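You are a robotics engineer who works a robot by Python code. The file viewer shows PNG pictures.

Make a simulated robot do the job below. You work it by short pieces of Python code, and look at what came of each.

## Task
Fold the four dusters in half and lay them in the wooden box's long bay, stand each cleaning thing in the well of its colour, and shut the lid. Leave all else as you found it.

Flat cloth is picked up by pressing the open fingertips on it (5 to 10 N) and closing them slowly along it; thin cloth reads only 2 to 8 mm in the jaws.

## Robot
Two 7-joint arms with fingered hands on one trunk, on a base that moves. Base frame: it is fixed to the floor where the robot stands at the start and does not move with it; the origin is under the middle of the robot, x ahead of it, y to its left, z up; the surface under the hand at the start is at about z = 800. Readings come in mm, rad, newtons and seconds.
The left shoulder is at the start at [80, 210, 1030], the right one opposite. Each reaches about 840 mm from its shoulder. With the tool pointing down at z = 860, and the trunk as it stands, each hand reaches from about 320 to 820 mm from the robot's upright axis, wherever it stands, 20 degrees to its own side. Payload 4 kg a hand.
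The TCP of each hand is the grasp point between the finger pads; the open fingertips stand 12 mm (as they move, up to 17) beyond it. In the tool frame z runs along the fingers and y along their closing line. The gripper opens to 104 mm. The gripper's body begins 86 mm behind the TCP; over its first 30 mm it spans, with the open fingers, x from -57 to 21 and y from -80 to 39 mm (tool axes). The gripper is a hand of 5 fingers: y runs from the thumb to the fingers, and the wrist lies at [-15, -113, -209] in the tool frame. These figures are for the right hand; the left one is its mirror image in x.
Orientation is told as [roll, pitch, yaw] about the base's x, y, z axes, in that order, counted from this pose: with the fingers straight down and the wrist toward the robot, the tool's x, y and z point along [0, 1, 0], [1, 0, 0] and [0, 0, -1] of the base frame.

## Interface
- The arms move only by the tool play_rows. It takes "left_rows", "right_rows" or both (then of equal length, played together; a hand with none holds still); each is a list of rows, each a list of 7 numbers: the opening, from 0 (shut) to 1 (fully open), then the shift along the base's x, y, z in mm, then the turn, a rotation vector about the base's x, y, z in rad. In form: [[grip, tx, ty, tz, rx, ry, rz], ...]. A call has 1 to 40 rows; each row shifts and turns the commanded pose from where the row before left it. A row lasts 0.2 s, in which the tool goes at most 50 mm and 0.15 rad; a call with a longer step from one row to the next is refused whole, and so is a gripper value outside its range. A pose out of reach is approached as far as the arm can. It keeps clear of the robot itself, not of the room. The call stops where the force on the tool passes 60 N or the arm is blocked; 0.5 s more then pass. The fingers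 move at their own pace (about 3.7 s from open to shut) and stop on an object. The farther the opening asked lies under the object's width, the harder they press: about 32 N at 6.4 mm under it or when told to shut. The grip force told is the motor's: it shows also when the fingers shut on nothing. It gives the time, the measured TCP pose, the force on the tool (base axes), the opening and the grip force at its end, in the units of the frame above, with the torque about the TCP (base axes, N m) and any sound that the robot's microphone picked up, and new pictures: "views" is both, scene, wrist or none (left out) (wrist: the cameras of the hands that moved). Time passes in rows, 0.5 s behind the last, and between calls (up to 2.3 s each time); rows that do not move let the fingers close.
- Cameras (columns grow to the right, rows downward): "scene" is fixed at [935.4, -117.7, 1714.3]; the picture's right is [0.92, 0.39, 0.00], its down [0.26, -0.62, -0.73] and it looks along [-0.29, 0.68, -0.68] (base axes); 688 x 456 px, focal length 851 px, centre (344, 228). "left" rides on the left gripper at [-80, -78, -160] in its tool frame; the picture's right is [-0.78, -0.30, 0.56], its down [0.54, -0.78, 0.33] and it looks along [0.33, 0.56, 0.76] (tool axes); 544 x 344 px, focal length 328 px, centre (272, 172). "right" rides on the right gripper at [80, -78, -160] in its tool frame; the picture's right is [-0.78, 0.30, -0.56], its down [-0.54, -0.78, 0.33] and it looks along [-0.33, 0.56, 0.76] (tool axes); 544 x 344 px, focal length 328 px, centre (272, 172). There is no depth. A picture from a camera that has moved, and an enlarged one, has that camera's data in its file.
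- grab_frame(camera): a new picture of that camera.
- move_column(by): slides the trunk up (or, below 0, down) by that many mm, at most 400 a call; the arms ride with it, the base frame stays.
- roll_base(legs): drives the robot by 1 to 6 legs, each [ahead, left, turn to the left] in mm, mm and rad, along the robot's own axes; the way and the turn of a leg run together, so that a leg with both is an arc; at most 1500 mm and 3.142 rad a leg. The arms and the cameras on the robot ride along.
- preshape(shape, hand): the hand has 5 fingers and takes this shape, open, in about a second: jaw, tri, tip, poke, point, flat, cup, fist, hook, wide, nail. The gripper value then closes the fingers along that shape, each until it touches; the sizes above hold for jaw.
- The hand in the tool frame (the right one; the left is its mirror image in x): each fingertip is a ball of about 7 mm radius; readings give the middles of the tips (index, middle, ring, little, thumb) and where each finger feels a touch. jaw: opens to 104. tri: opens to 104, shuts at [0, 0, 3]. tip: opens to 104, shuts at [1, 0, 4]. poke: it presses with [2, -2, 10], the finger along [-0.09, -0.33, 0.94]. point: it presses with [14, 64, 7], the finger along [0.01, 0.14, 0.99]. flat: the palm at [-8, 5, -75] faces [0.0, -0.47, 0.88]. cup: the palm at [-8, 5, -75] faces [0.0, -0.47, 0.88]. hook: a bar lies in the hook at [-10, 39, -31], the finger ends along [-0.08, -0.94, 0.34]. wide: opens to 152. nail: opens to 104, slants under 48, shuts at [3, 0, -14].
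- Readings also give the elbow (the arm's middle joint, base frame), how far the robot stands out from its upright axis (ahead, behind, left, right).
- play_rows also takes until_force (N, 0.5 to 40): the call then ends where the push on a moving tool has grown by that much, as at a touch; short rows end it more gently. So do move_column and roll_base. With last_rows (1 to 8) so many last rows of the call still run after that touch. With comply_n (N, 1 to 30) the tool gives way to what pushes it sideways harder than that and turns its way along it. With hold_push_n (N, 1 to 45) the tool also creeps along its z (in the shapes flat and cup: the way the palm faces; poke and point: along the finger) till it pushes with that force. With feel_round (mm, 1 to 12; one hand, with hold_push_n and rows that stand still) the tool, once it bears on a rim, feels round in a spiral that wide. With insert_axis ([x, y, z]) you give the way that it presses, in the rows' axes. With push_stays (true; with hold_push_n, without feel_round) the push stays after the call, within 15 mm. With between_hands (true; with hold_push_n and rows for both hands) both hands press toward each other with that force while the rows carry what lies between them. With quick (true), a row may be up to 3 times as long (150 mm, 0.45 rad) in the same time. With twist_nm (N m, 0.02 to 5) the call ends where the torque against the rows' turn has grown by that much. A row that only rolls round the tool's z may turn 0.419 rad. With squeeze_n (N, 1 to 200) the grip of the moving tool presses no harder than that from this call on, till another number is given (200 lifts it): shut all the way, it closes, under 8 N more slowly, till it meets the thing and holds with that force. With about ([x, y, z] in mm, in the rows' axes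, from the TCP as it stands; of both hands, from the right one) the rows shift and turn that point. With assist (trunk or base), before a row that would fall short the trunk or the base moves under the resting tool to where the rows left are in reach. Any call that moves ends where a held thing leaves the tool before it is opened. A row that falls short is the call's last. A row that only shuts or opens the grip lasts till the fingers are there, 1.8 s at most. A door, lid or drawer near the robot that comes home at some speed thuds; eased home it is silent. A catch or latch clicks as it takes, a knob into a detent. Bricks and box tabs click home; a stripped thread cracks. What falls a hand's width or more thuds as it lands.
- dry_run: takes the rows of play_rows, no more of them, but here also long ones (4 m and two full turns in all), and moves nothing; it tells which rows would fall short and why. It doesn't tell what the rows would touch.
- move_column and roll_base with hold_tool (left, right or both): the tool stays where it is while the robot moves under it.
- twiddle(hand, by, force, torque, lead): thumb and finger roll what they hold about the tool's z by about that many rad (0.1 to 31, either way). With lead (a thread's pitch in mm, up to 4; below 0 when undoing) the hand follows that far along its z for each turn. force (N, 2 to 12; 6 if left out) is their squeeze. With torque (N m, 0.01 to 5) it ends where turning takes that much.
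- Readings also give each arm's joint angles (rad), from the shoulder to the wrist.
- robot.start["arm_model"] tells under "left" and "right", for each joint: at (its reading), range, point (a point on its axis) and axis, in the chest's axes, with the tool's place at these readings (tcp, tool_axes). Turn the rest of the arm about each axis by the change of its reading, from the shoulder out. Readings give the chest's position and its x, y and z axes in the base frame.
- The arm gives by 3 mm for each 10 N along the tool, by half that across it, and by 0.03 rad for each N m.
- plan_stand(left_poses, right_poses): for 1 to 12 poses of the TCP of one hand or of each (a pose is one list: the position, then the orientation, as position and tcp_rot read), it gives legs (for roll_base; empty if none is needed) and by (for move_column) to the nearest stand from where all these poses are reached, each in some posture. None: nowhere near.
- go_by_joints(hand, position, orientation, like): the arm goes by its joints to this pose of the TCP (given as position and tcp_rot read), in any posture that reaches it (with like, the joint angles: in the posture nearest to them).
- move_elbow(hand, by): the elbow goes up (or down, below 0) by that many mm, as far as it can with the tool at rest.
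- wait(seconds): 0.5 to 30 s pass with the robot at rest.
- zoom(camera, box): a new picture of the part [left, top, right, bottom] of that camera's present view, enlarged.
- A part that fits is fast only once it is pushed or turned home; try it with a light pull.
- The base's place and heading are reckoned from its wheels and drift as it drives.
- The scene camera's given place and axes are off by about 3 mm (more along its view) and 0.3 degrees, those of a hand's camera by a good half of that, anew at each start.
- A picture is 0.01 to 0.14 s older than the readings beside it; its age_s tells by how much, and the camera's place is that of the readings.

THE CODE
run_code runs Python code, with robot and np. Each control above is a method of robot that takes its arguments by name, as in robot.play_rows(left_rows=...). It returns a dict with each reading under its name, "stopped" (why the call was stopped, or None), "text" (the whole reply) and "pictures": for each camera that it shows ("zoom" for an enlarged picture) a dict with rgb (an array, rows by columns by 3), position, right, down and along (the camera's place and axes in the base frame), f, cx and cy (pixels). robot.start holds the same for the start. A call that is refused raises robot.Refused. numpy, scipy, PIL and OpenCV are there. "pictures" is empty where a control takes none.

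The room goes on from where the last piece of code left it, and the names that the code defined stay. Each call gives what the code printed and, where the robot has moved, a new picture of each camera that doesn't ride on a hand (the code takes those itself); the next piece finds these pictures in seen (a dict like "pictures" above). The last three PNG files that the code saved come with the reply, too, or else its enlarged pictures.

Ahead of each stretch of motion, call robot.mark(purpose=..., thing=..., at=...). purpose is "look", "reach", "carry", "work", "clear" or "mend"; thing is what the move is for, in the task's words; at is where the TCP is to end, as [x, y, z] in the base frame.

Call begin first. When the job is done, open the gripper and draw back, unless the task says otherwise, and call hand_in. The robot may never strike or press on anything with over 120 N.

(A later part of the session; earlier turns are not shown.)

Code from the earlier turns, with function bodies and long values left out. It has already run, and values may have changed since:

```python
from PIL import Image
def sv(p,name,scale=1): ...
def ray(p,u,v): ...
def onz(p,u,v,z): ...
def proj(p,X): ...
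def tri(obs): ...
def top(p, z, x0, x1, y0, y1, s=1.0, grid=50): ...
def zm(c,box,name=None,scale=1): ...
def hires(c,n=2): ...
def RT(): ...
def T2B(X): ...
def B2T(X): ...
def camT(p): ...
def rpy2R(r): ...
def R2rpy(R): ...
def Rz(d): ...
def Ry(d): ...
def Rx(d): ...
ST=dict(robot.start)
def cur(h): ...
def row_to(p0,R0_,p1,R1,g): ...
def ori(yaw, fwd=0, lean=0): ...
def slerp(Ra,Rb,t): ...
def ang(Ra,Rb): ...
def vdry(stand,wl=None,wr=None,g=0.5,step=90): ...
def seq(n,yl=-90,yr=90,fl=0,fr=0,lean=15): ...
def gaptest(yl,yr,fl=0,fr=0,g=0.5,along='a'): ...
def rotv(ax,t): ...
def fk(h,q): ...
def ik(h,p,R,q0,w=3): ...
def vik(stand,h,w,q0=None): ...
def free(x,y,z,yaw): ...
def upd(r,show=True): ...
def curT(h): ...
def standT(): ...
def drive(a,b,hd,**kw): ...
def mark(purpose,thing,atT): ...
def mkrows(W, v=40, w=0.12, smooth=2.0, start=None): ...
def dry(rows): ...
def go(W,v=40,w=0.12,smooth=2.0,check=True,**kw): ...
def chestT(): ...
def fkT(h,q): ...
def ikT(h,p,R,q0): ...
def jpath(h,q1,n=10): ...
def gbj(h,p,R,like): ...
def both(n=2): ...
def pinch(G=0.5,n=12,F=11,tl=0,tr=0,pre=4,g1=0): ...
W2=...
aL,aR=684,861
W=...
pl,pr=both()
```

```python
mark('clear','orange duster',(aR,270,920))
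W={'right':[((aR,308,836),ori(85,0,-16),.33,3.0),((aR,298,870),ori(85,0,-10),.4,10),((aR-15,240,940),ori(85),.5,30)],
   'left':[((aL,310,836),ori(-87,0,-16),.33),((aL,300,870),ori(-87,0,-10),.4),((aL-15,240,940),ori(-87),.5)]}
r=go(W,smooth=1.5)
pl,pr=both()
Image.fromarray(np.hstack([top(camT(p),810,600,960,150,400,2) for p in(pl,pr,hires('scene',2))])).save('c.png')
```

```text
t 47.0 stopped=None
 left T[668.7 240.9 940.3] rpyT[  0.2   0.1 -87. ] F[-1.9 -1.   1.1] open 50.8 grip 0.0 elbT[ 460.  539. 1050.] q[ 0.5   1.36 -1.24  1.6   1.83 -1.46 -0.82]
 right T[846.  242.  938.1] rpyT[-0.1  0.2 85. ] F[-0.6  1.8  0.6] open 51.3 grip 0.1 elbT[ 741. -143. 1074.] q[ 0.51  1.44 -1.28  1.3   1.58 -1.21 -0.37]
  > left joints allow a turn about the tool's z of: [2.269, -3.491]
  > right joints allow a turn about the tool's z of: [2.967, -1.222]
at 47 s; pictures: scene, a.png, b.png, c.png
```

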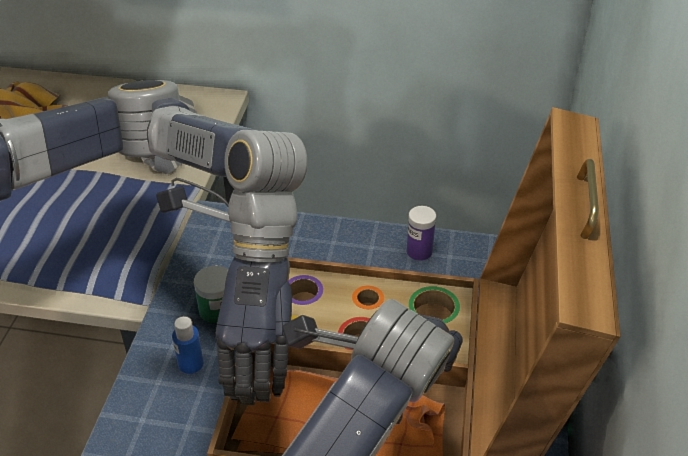

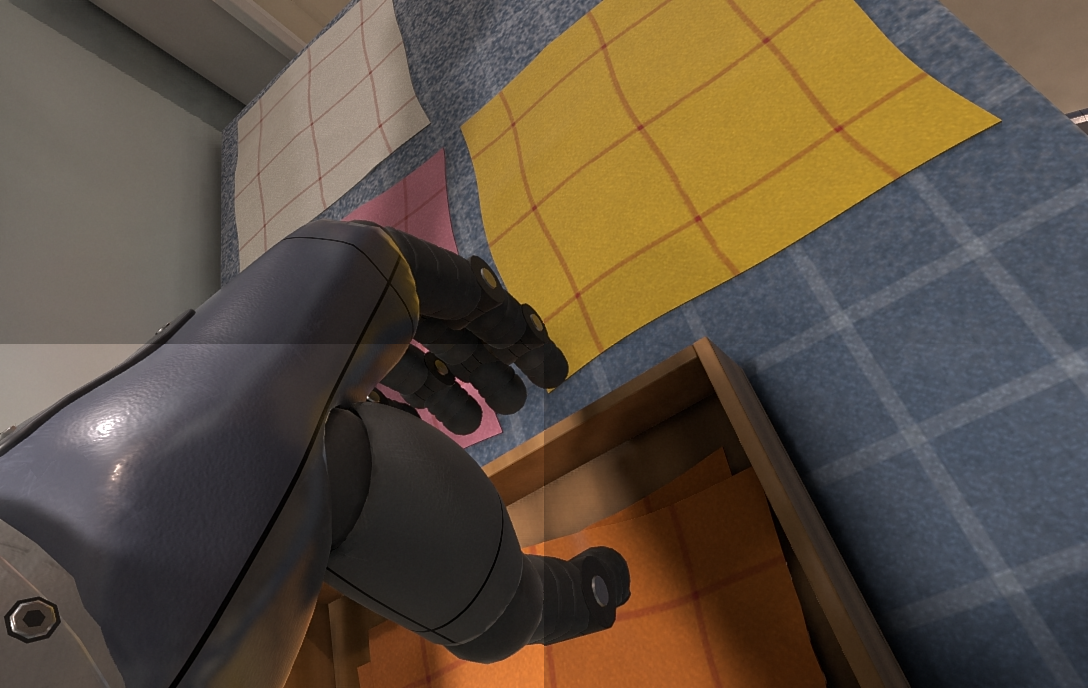

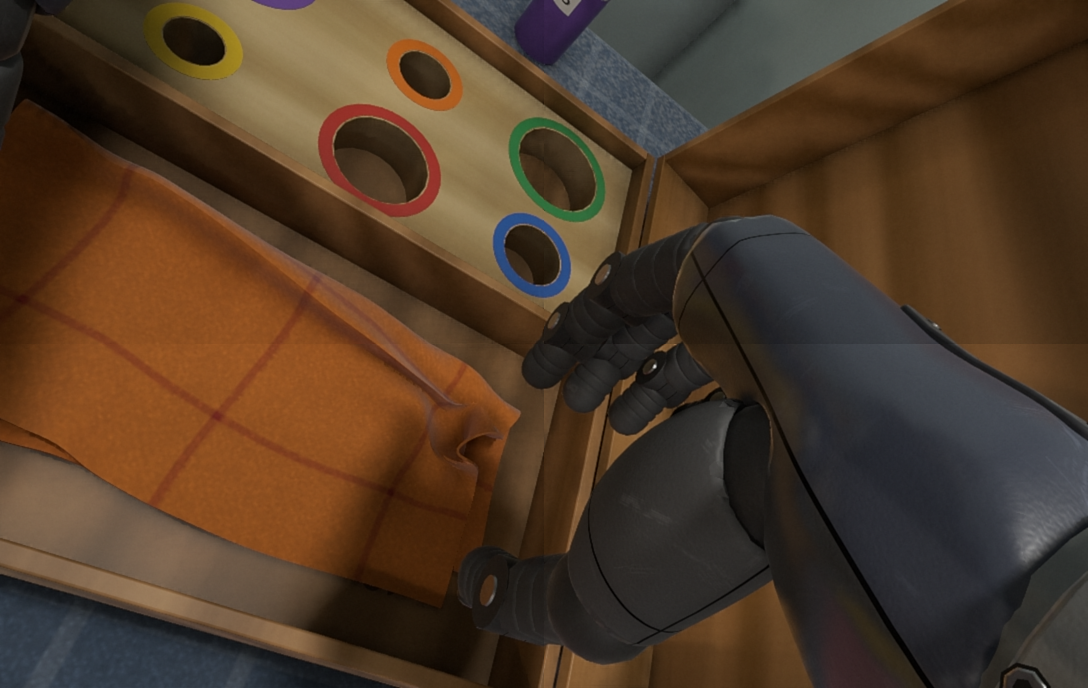

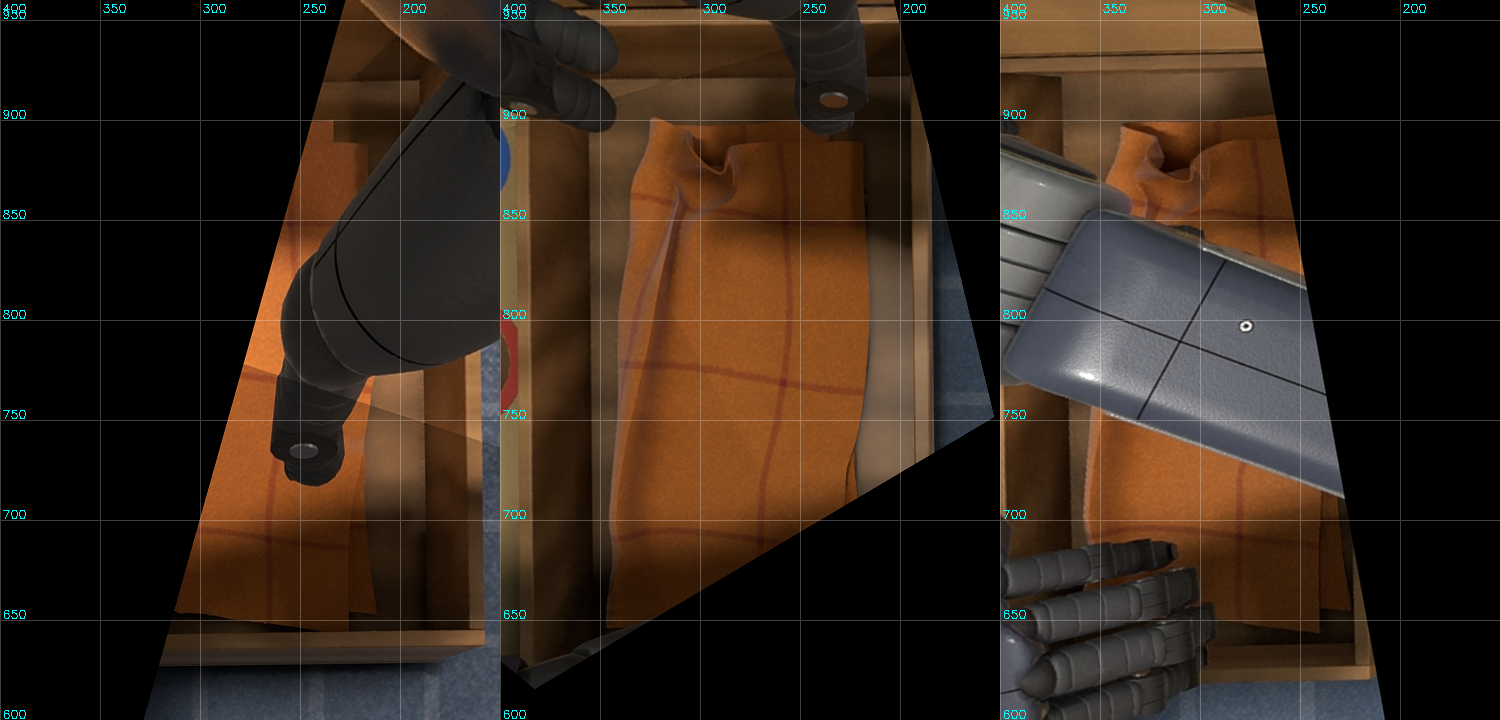

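```python
G=0.42;TL,TR=1.3,-1.5
Image.fromarray(top(camT(pl),802,450,800,-150,180,2.5)).save('d.png')
mark('reach','yellow duster',(706,8,812))
W={'right':[((770,120,925),ori(85),G),((706,8,880),ori(85,0,TR),G),((706,8,838),ori(85,0,TR),G)],
   'left':[((590,120,925),ori(-87),G),((520,9,880),ori(-87,0,TL),G),((520,9,838),ori(-87,0,TL),G)]}
r=go(W)
pl=hires('left',2);pr=hires('right',2)
Image.fromarray(np.hstack([top(camT(p),802,450,800,-150,150,2.2) for p in(pl,pr)])).save('c.png')
```

```text
t 49.6 stopped=None
 left T[520.6   8.8 837.6] rpyT[ -0.3  -1.2 -87. ] F[-1.9 -0.6 -0.3] open 42.0 grip 0.1 elbT[ 541.  426. 1013.] q[ 0.    1.2  -1.63  1.95  1.18 -0.99  0.04]
 right T[705.6   7.7 838.3] rpyT[ 0.6 -1.5 85.2] F[-0.9  0.2  0. ] open 42.5 grip 0.0 elbT[ 525. -336.  968.] q[ 1.58  1.04 -1.59  2.06  1.51 -1.27 -0.68]
  > left joints allow a turn about the tool's z of: [2.793, -2.094]
  > right joints allow a turn about the tool's z of: [1.745, -3.142]
at 50 s; pictures: scene, d.png, c.png
```

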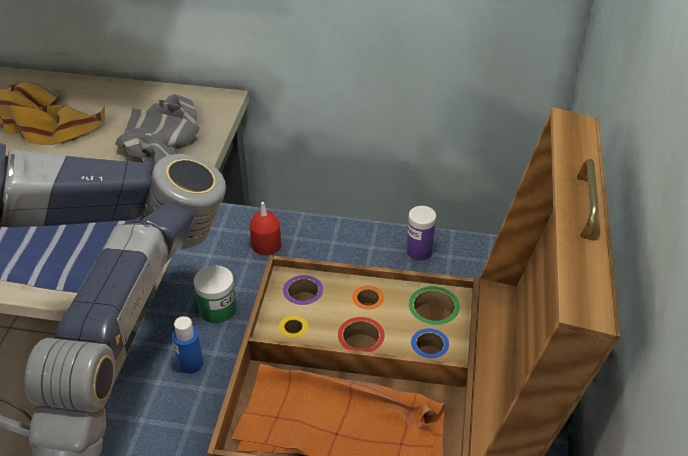

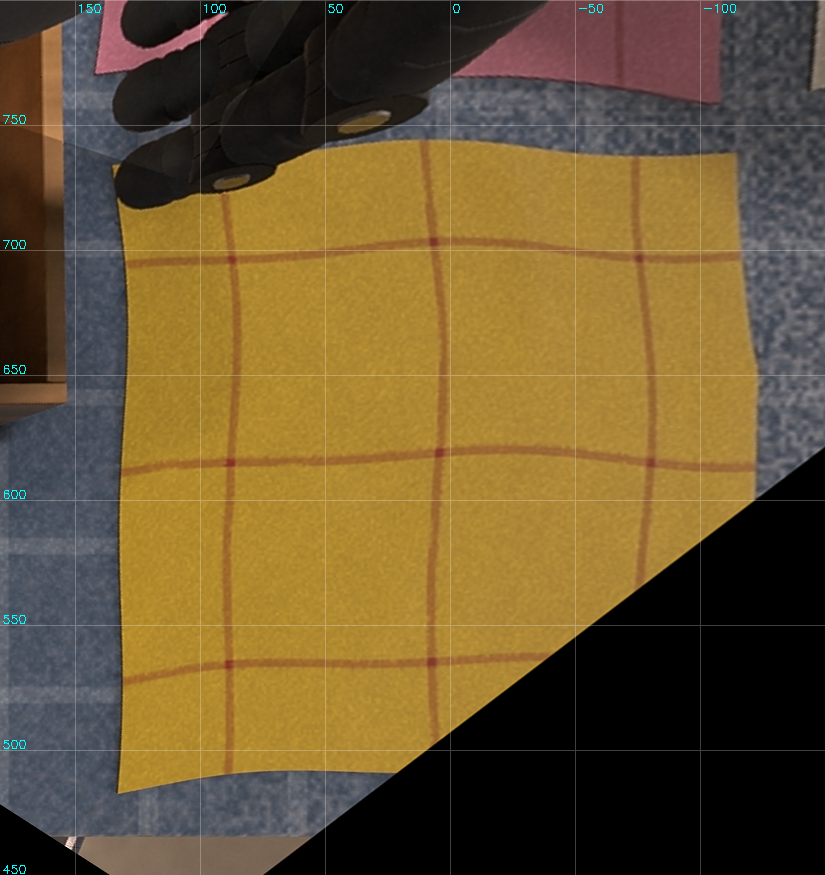

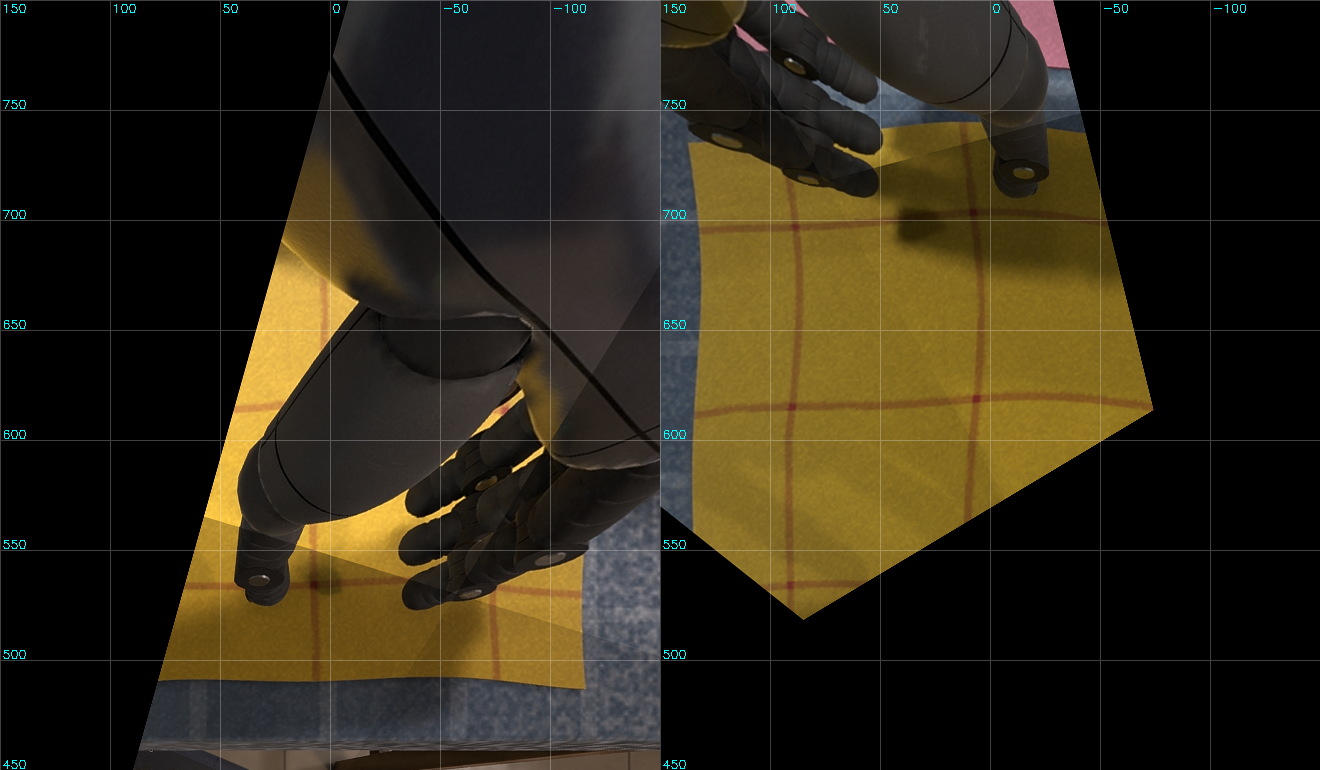

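```python
def down(L,Rr,yl=-87,yr=85,fl=0,fr=0,z=813):
    W={'right':[((Rr[0],Rr[1],820),ori(yr,fr,TR),G,9),((Rr[0],Rr[1],z),ori(yr,fr,TR),G,4)],
       'left':[((L[0],L[1],820),ori(yl,fl,TL),G),((L[0],L[1],z),ori(yl,fl,TL),G)]}
    return go(W,smooth=1)
down((520,6.5),(706,7.5))
mark('work','yellow duster',(706,8,811))
r=pinch(G=G,n=7,F=11,pre=4)
print(ST['left_fingertips'],ST['right_fingertips'])
pl,pr=both()
Image.fromarray(np.hstack([top(camT(p),802,450,800,-150,150,2.2) for p in(pl,pr)])).save('c.png')
```

```text
t 51.1 stopped=None
 left T[520.2   6.3 813. ] rpyT[ -0.3  -1.2 -87. ] F[-1.1  0.7  1.3] open 42.2 grip 0.1 elbT[535. 425. 999.] q[ 0.01  1.15 -1.68  1.92  1.12 -0.95  0.02]
 right T[706.    7.3 813.3] rpyT[ 0.2 -1.6 84.7] F[-1.6  0.2  2.5] open 42.5 grip 0.1 elbT[ 513. -332.  956.] q[ 1.62  0.99 -1.67  2.04  1.44 -1.23 -0.73]
  > left joints allow a turn about the tool's z of: [2.967, -1.571]
  > right joints allow a turn about the tool's z of: [1.745, -3.142]
t 53.0 stopped=stopped in row 6 (right hand): the held thing left the tool; the commanded pose is now the measured one
 left T[519.4   5.3 811.3] rpyT[ -0.1  -1.5 -87. ] F[-0.8 -0.4  4.1] open 16.3 grip 23.1 elbT[534. 425. 997.] q[ 0.01  1.14 -1.69  1.92  1.11 -0.94  0.02]
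 right T[705.6   8.6 812. ] rpyT[ 0.1 -1.8 84.7] F[-0.9  2.4  7.4] open 26.0 grip 0.0 elbT[ 512. -331.  955.] q[ 1.62  0.98 -1.67  2.04  1.44 -1.23 -0.74]
  > left_mean force: [-1.27, 0.72, 8.47]
  > right_mean force: [-1.15, -1.09, 7.92]
  > left joints allow a turn about the tool's z of: [2.967, -1.571]
  > right joints allow a turn about the tool's z of: [1.92, -3.142]
  > stopped in row 6 (right hand): the held thing left the tool; the commanded pose is now the measured one
[[-6.2, 13.0, 3.7], [10.7, 11.5, 1.8], [27.9, 13.2, -0.3], [43.0, 15.0, -13.1], [-3.7, 0.6, -3.8]] [[6.6, 22.6, 5.0], [-11.5, 22.3, 3.8], [-27.3, 24.4, -0.3], [-43.0, 25.4, -12.1], [0.0, -17.0, 2.9]]
at 53 s; pictures: scene, a.png, b.png, c.png
```

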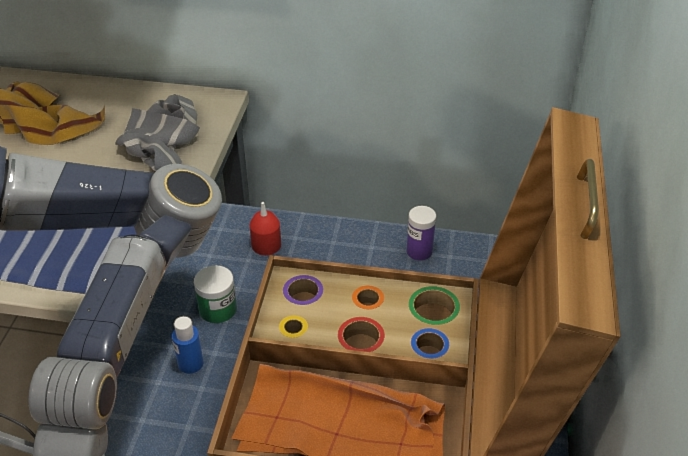

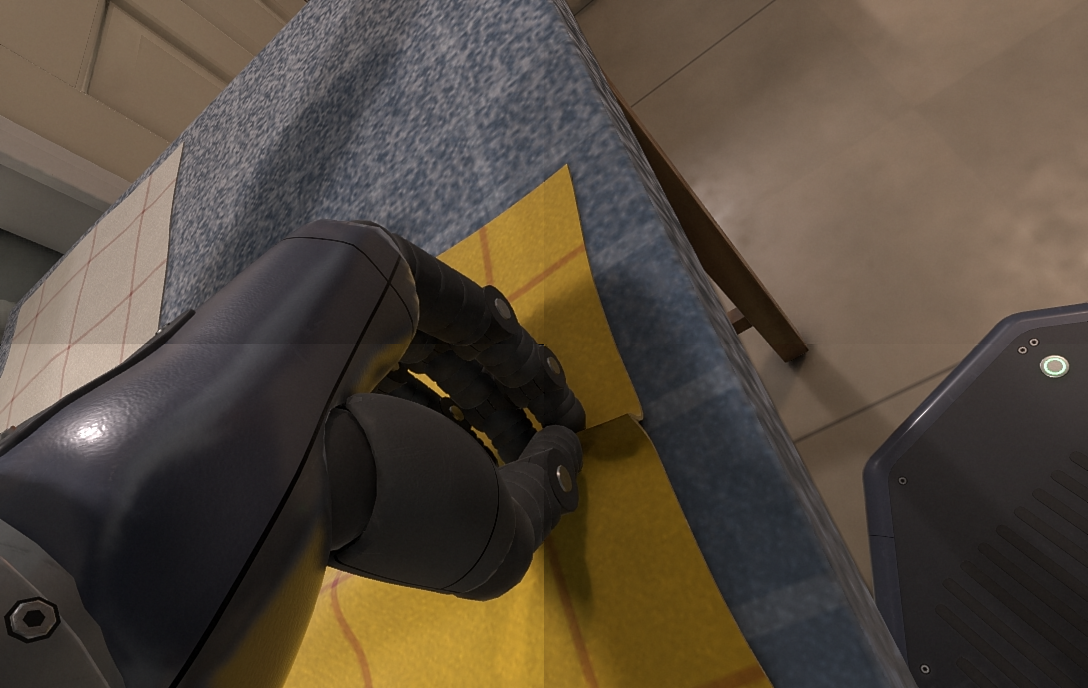

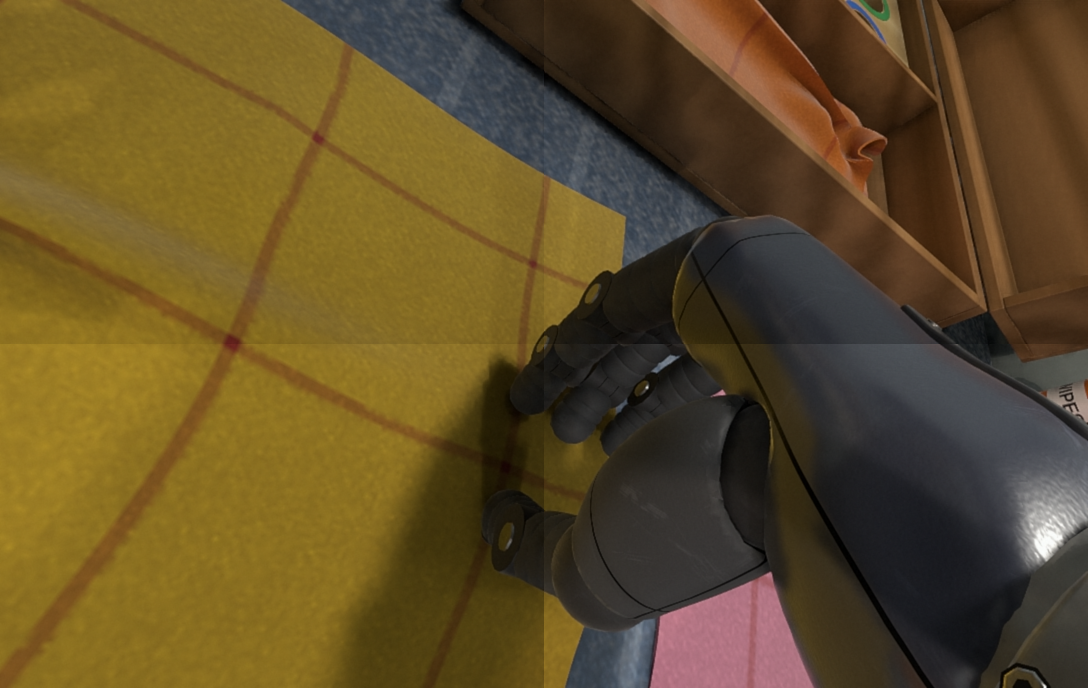

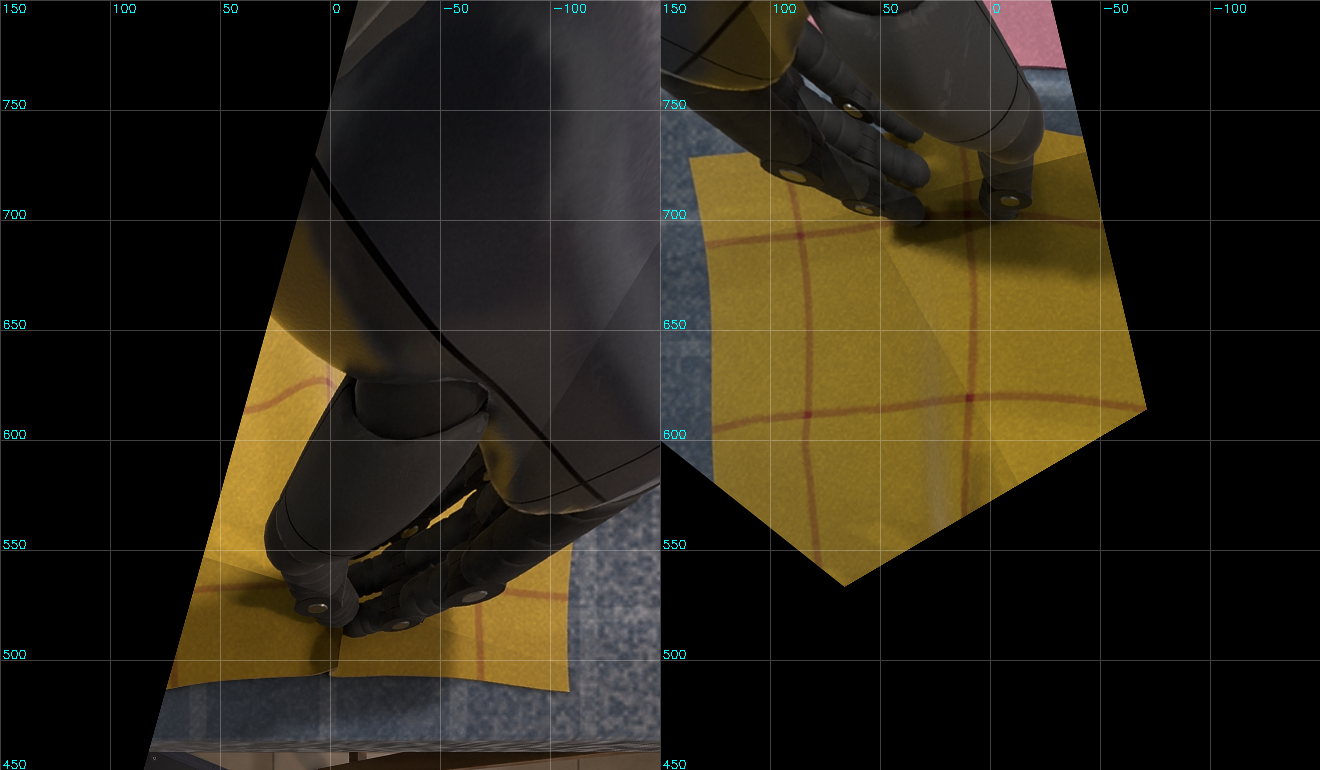

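```python
gs=[.25]*3+list(np.linspace(.25,0,7)[1:])+[0]
r=upd(robot.play_rows(left_rows=[[0,0,0,0,0,0,0]]*len(gs),right_rows=[[float(g),0,0,0,0,0,0] for g in gs],hold_push_n=11))
print(ST['left_fingertips'],ST['right_fingertips'])
pl,pr=both()
Image.fromarray(np.hstack([top(camT(p),802,450,800,-150,150,2.2) for p in(pl,pr)])).save('c.png')
```

```text
t 57.4 stopped=stopped in row 10 (right hand): the held thing left the tool; the commanded pose is now the measured one
 left T[522.1   2.5 812.8] rpyT[  0.1  -2.2 -86.7] F[0.3 0.6 0.9] open 0.0 grip 31.2 elbT[534. 425. 995.] q[ 0.01  1.13 -1.68  1.91  1.11 -0.93  0.02]
 right T[704.7   8.  811.1] rpyT[ 0.1 -2.1 84.7] F[-1.2 -0.5  8.3] open 0.0 grip 0.1 elbT[ 510. -330.  953.] q[ 1.63  0.97 -1.68  2.04  1.44 -1.23 -0.74]
  > left_mean force: [4.32, -2.19, 11.31]
  > right_mean force: [-1.22, 2.45, 10.9]
  > left joints allow a turn about the tool's z of: [2.967, -1.571]
  > right joints allow a turn about the tool's z of: [1.745, -3.142]
  > stopped in row 10 (right hand): the held thing left the tool; the commanded pose is now the measured one
[[-6.6, 8.1, 3.6], [11.1, -0.4, 1.1], [28.0, 1.3, 1.4], [42.8, 3.3, -12.4], [0.0, 6.5, -3.0]] [[7.3, 3.2, 3.2], [-11.9, 5.8, 2.5], [-27.9, 0.2, -0.5], [-43.5, 1.6, -11.9], [-0.8, 12.0, -2.8]]
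at 57 s; pictures: scene, a.png, b.png, c.png
```

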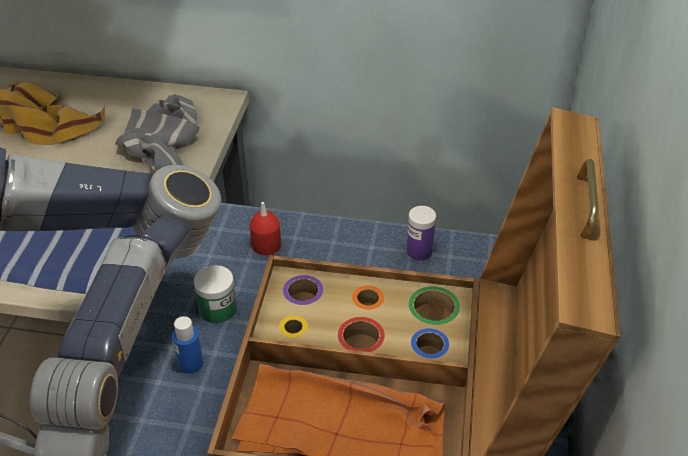

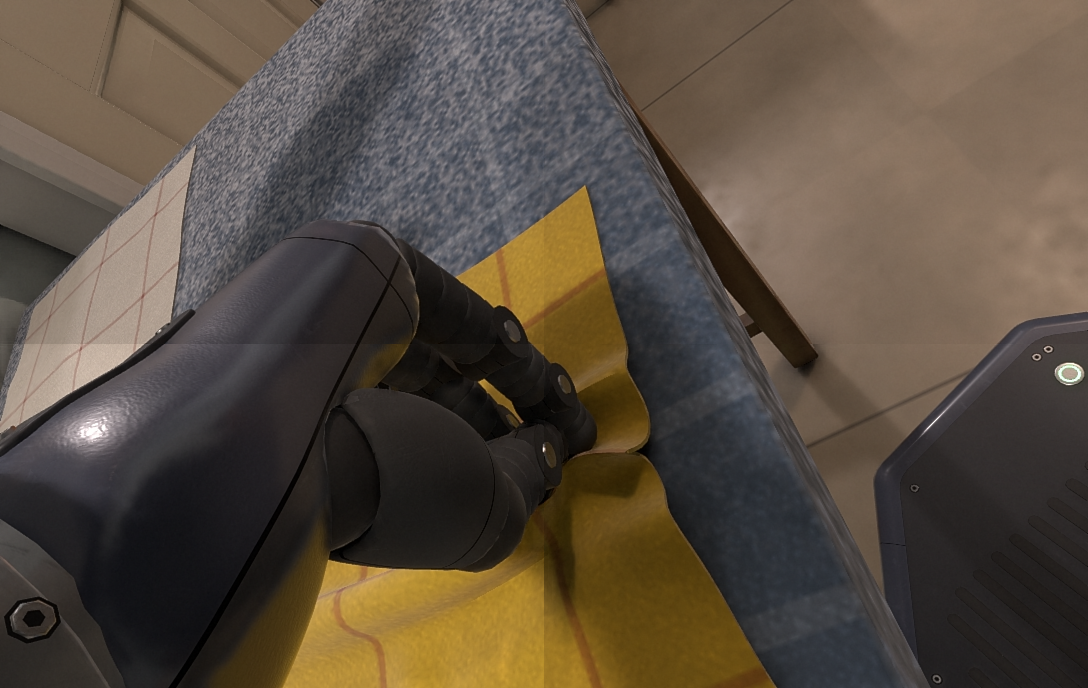

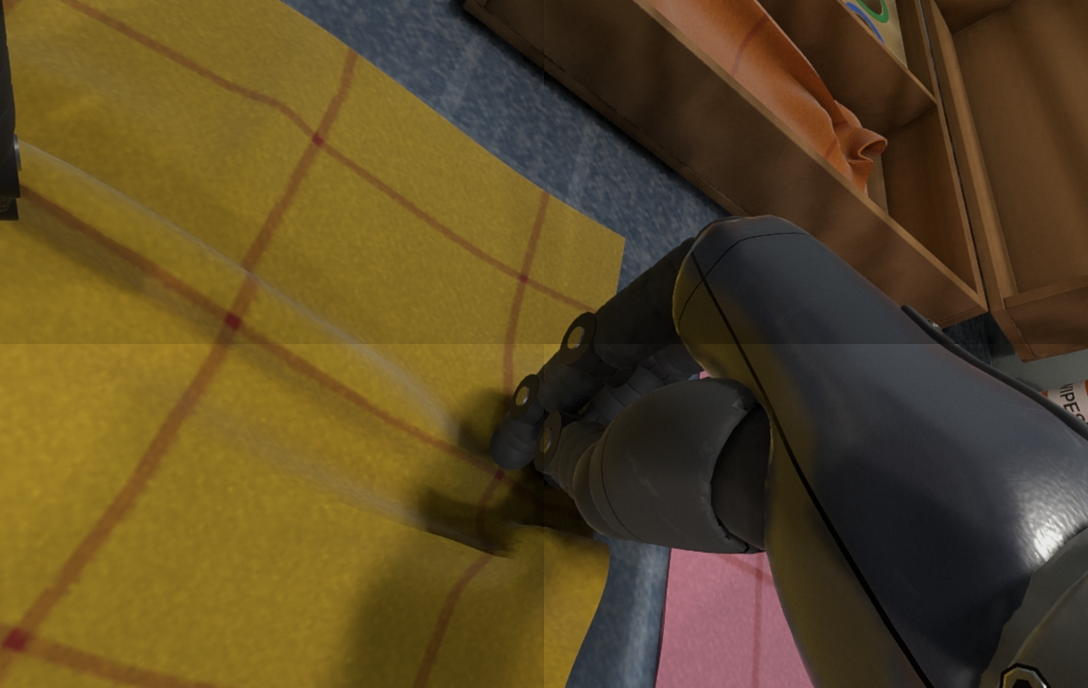

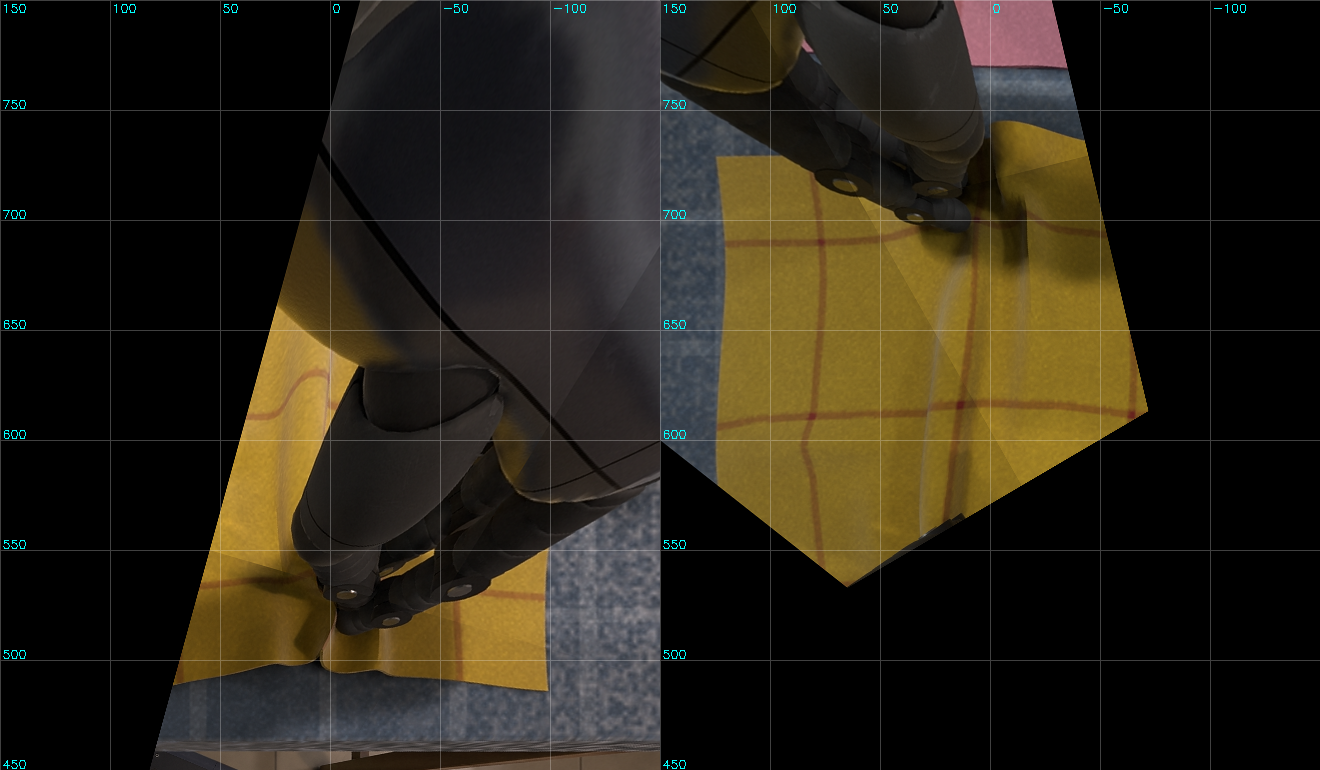

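```python
mark('mend','yellow duster',(707,7,812))
G=0.56
W={'right':[((705,8,828),ori(85,0,TR),0.15,8),((707,6,832),ori(85,0,TR),G,0.6),((707,6,813),ori(85,0,TR),G,7)]}
r=go(W,smooth=1)
pr=hires('right',2);sv(pr,'b.png')
Image.fromarray(top(camT(pr),802,450,800,-150,150,2.2)).save('c.png')
```

```text
t 61.1 stopped=None
 left T[522.5   3.5 812.9] rpyT[  0.1  -2.2 -86.7] F[-0.3 -0.3  0.5] open 0.0 grip 31.6 elbT[534. 425. 995.] q[ 0.01  1.13 -1.68  1.91  1.11 -0.93  0.02]
 right T[707.    8.1 812.8] rpyT[ 0.2 -1.5 84.8] F[0.2 1.3 8.4] open 57.6 grip 0.0 elbT[ 514. -330.  954.] q[ 1.61  0.98 -1.66  2.04  1.44 -1.24 -0.73]
  > right joints allow a turn about the tool's z of: [1.745, -3.142]
at 61 s; pictures: scene, b.png, c.png
```

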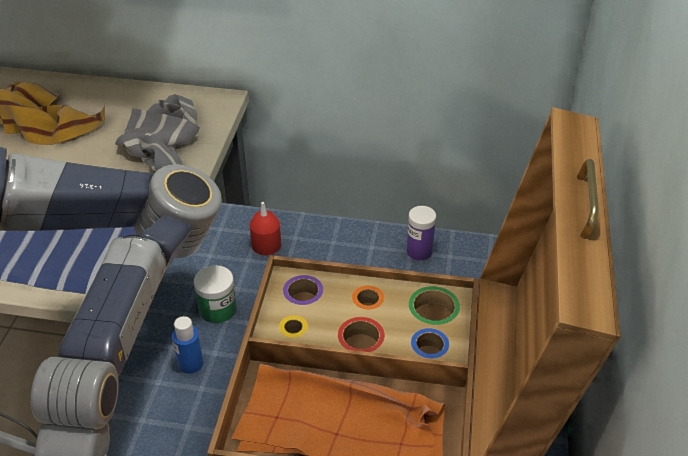

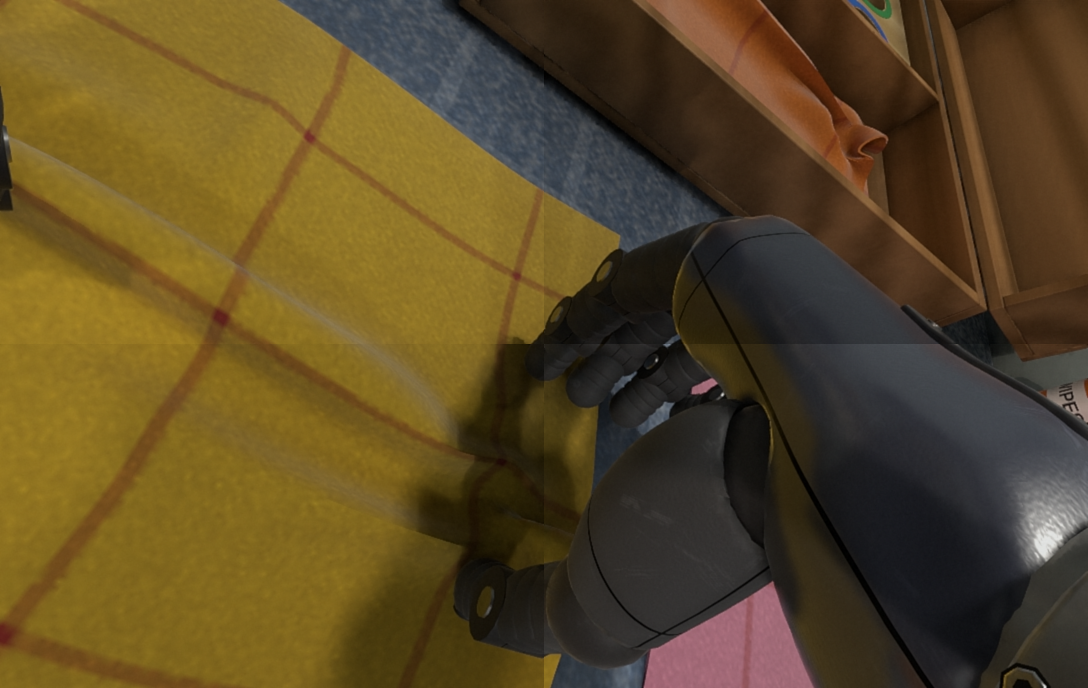

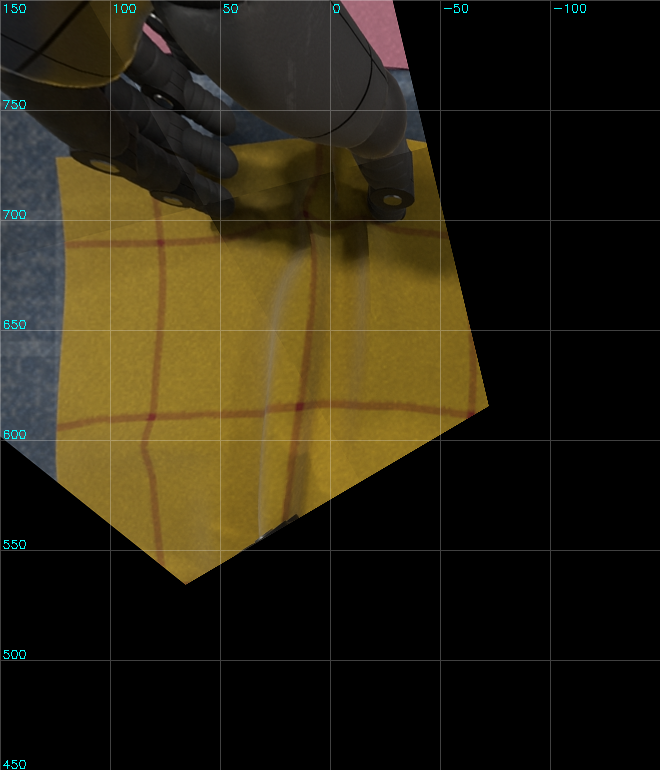

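```python
def pinch2(hands,G,F=10,dg=0.04,pre=2):
    g0={h:G for h in hands}
    for k in range(4):
        n=int(np.ceil(max(g0.values())/dg))
        kw={h+'_rows':[[float(g),0,0,0,0,0,0] for g in [g0[h]]*pre+list(np.linspace(g0[h],0,n+1)[1:])+[0]] for h in hands}
        r=upd(robot.play_rows(**kw,hold_push_n=F))
        print([ST[h+'_fingertips'] for h in hands])
        if not r['stopped'] or 'left the tool' not in r['stopped']: break
        g0={h:(0 if ST[h+'_grip_force']>10 else max(0,ST[h+'_opening']/104-0.02)) for h in hands};pre=1
        if max(g0.values())<0.02: break
    return r
mark('work','yellow duster',(707,8,811))
r=pinch2(['right'],G)
pl,pr=both()
Image.fromarray(np.hstack([top(camT(p),802,450,800,-150,150,2.2) for p in(pl,pr)])).save('c.png')
```

```text
t 62.8 stopped=stopped in row 4 (right hand): the held thing left the tool; the commanded pose is now the measured one
 left T[522.5   3.6 812.9] rpyT[  0.   -2.2 -86.7] F[-1.   0.   0.9] open 0.0 grip 32.2 elbT[534. 426. 995.] q[ 0.01  1.13 -1.68  1.91  1.11 -0.93  0.02]
 right T[707.1   8.1 813. ] rpyT[ 0.2 -1.1 84.8] F[-0.   4.   3.5] open 50.4 grip 0.1 elbT[ 515. -329.  955.] q[ 1.61  0.98 -1.66  2.04  1.43 -1.24 -0.72]
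  > left_mean force: [-0.14, 0.06, 1.18]
  > right_mean force: [0.22, -0.18, 8.85]
  > right joints allow a turn about the tool's z of: [1.745, -3.142]
  > stopped in row 4 (right hand): the held thing left the tool; the commanded pose is now the measured one
[[[5.7, 32.2, 4.4], [-10.9, 31.8, 3.5], [-27.5, 31.6, -0.4], [-43.0, 34.4, -12.2], [0.7, -34.2, 2.9]]]
t 68.3 stopped=None
 left T[521.5   3.4 812.9] rpyT[  0.1  -2.2 -86.7] F[-1.5 -1.5  0.4] open 0.0 grip 31.8 elbT[534. 425. 995.] q[ 0.01  1.13 -1.68  1.91  1.11 -0.93  0.01]
 right T[704.9   8.5 811.2] rpyT[ 0.3 -1.7 84.9] F[-5.5  0.6 13.5] open 8.6 grip 32.0 elbT[ 512. -329.  953.] q[ 1.62  0.97 -1.67  2.03  1.44 -1.24 -0.74]
  > left_mean force: [-1.09, -0.96, 0.45]
  > right_mean force: [-1.74, 4.86, 10.52]
  > right_touch: [[4.0, 15.8, 12.2], -, -, -, -]
  > right joints allow a turn about the tool's z of: [1.745, -3.142]
[[[2.5, 13.5, 2.8], [-10.6, 9.1, 1.8], [-26.2, 8.5, 0.4], [-43.0, 10.3, -12.4], [1.3, 2.5, -2.4]]]
at 68 s; pictures: scene, a.png, b.png, c.png
```

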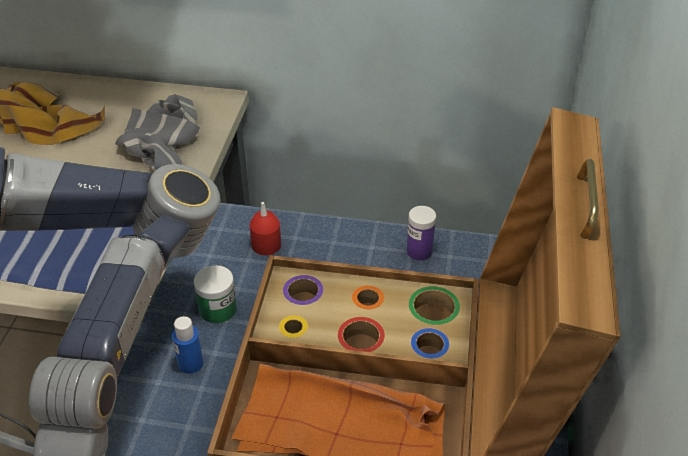

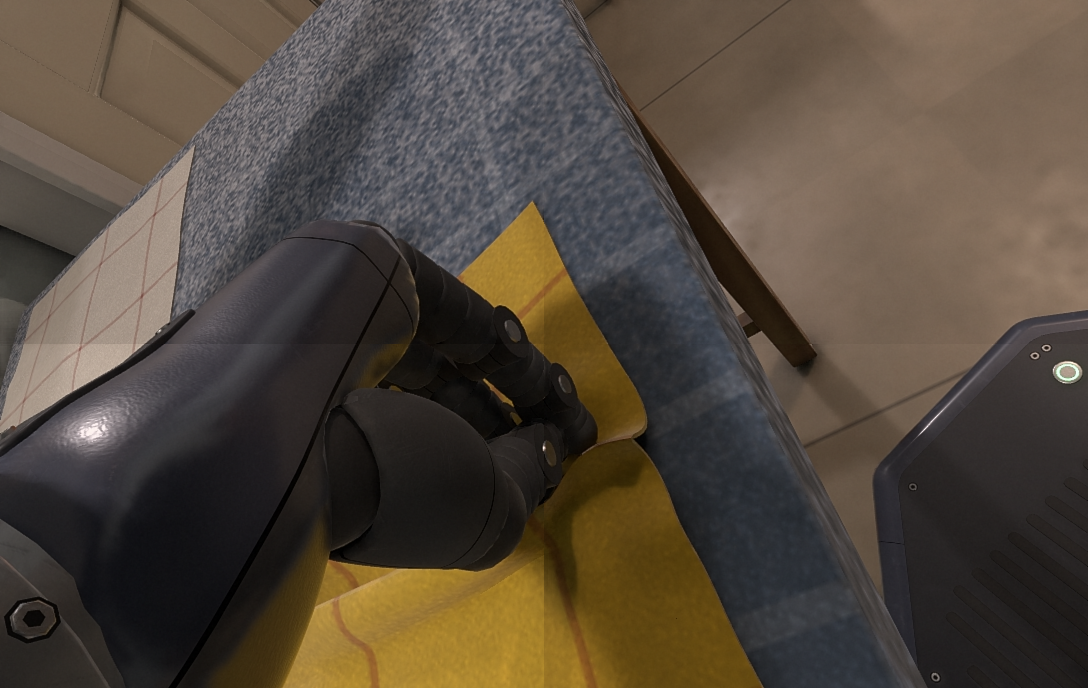

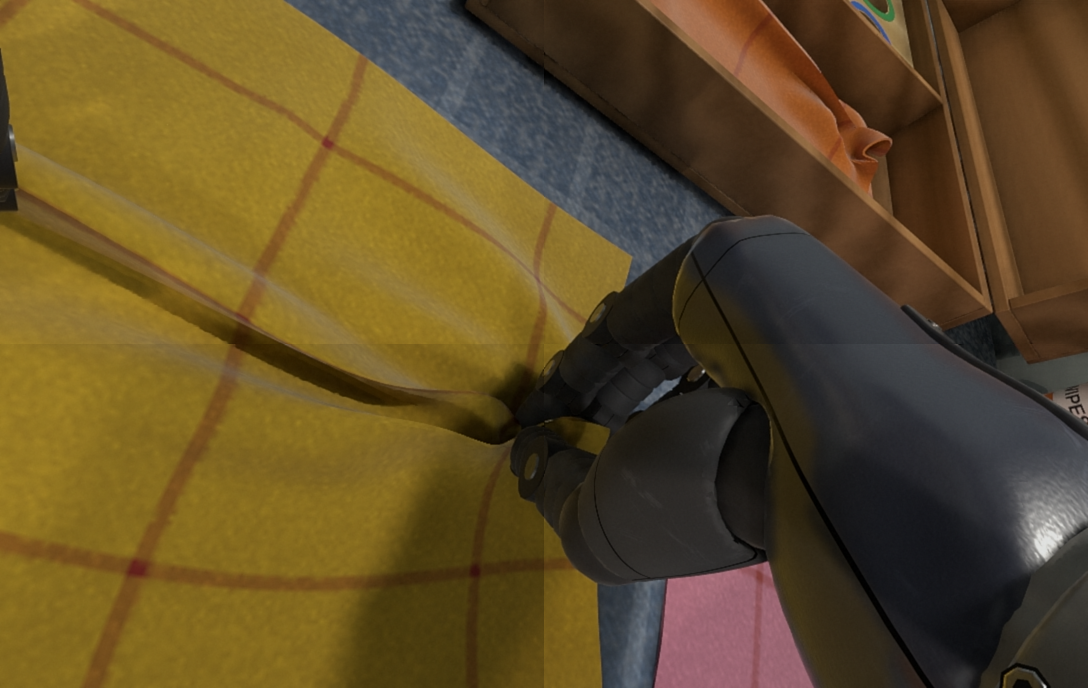

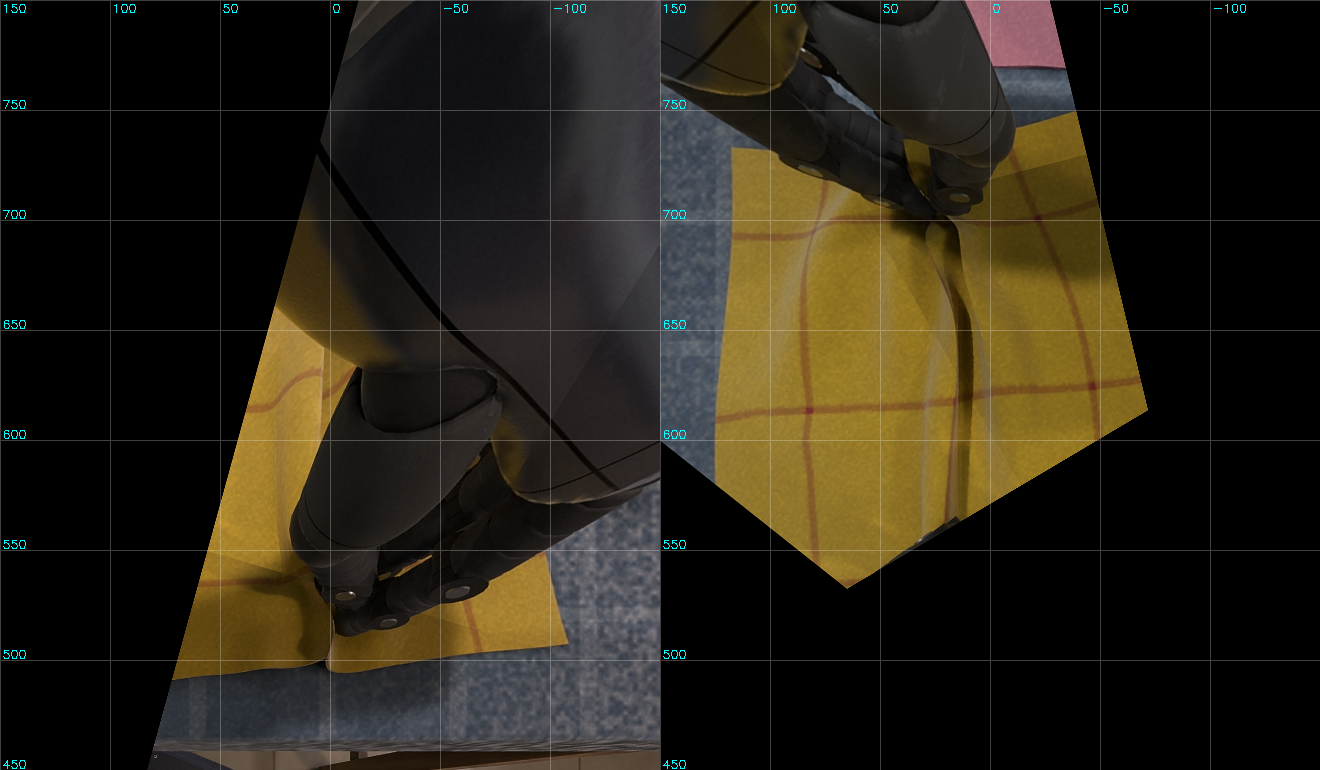

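```python
aL,aR=679,862
mark('work','yellow duster',(720,20,955))
W={'right':[((705,8,850),ori(85),0,12),((706,12,940),ori(85),0,22),((790,70,962),ori(85),0,28),((aR,135,955),ori(85),0,28)],
   'left':[((522,5,850),ori(-87),0),((523,12,940),ori(-87),0),((607,70,960),ori(-87),0),((aL,135,953),ori(-87),0)]}
r=go(W)
pl,pr=both()
Image.fromarray(top(camT(pr),850,550,1000,100,550,1.6)).save('c.png')
```

```text
t 73.0 stopped=None
 left T[679.7 134.8 953.2] rpyT[ -0.1   0.2 -87.1] F[-0.5 -0.5  0.3] open 1.3 grip 0.1 elbT[ 524.  479. 1058.] q[ 0.2   1.39 -1.21  1.55  1.73 -1.38 -0.6 ]
 right T[864.6 133.3 950.4] rpyT[ 0.   0.6 84.9] F[-0.4 -0.1 -0.8] open 3.7 grip 32.3 elbT[ 713. -220. 1069.] q[ 0.79  1.42 -1.23  1.4   1.67 -1.32 -0.54]
  > left joints allow a turn about the tool's z of: [1.92, -3.142]
  > right joints allow a turn about the tool's z of: [3.491, -1.396]
at 73 s; pictures: scene, a.png, b.png, c.png
```

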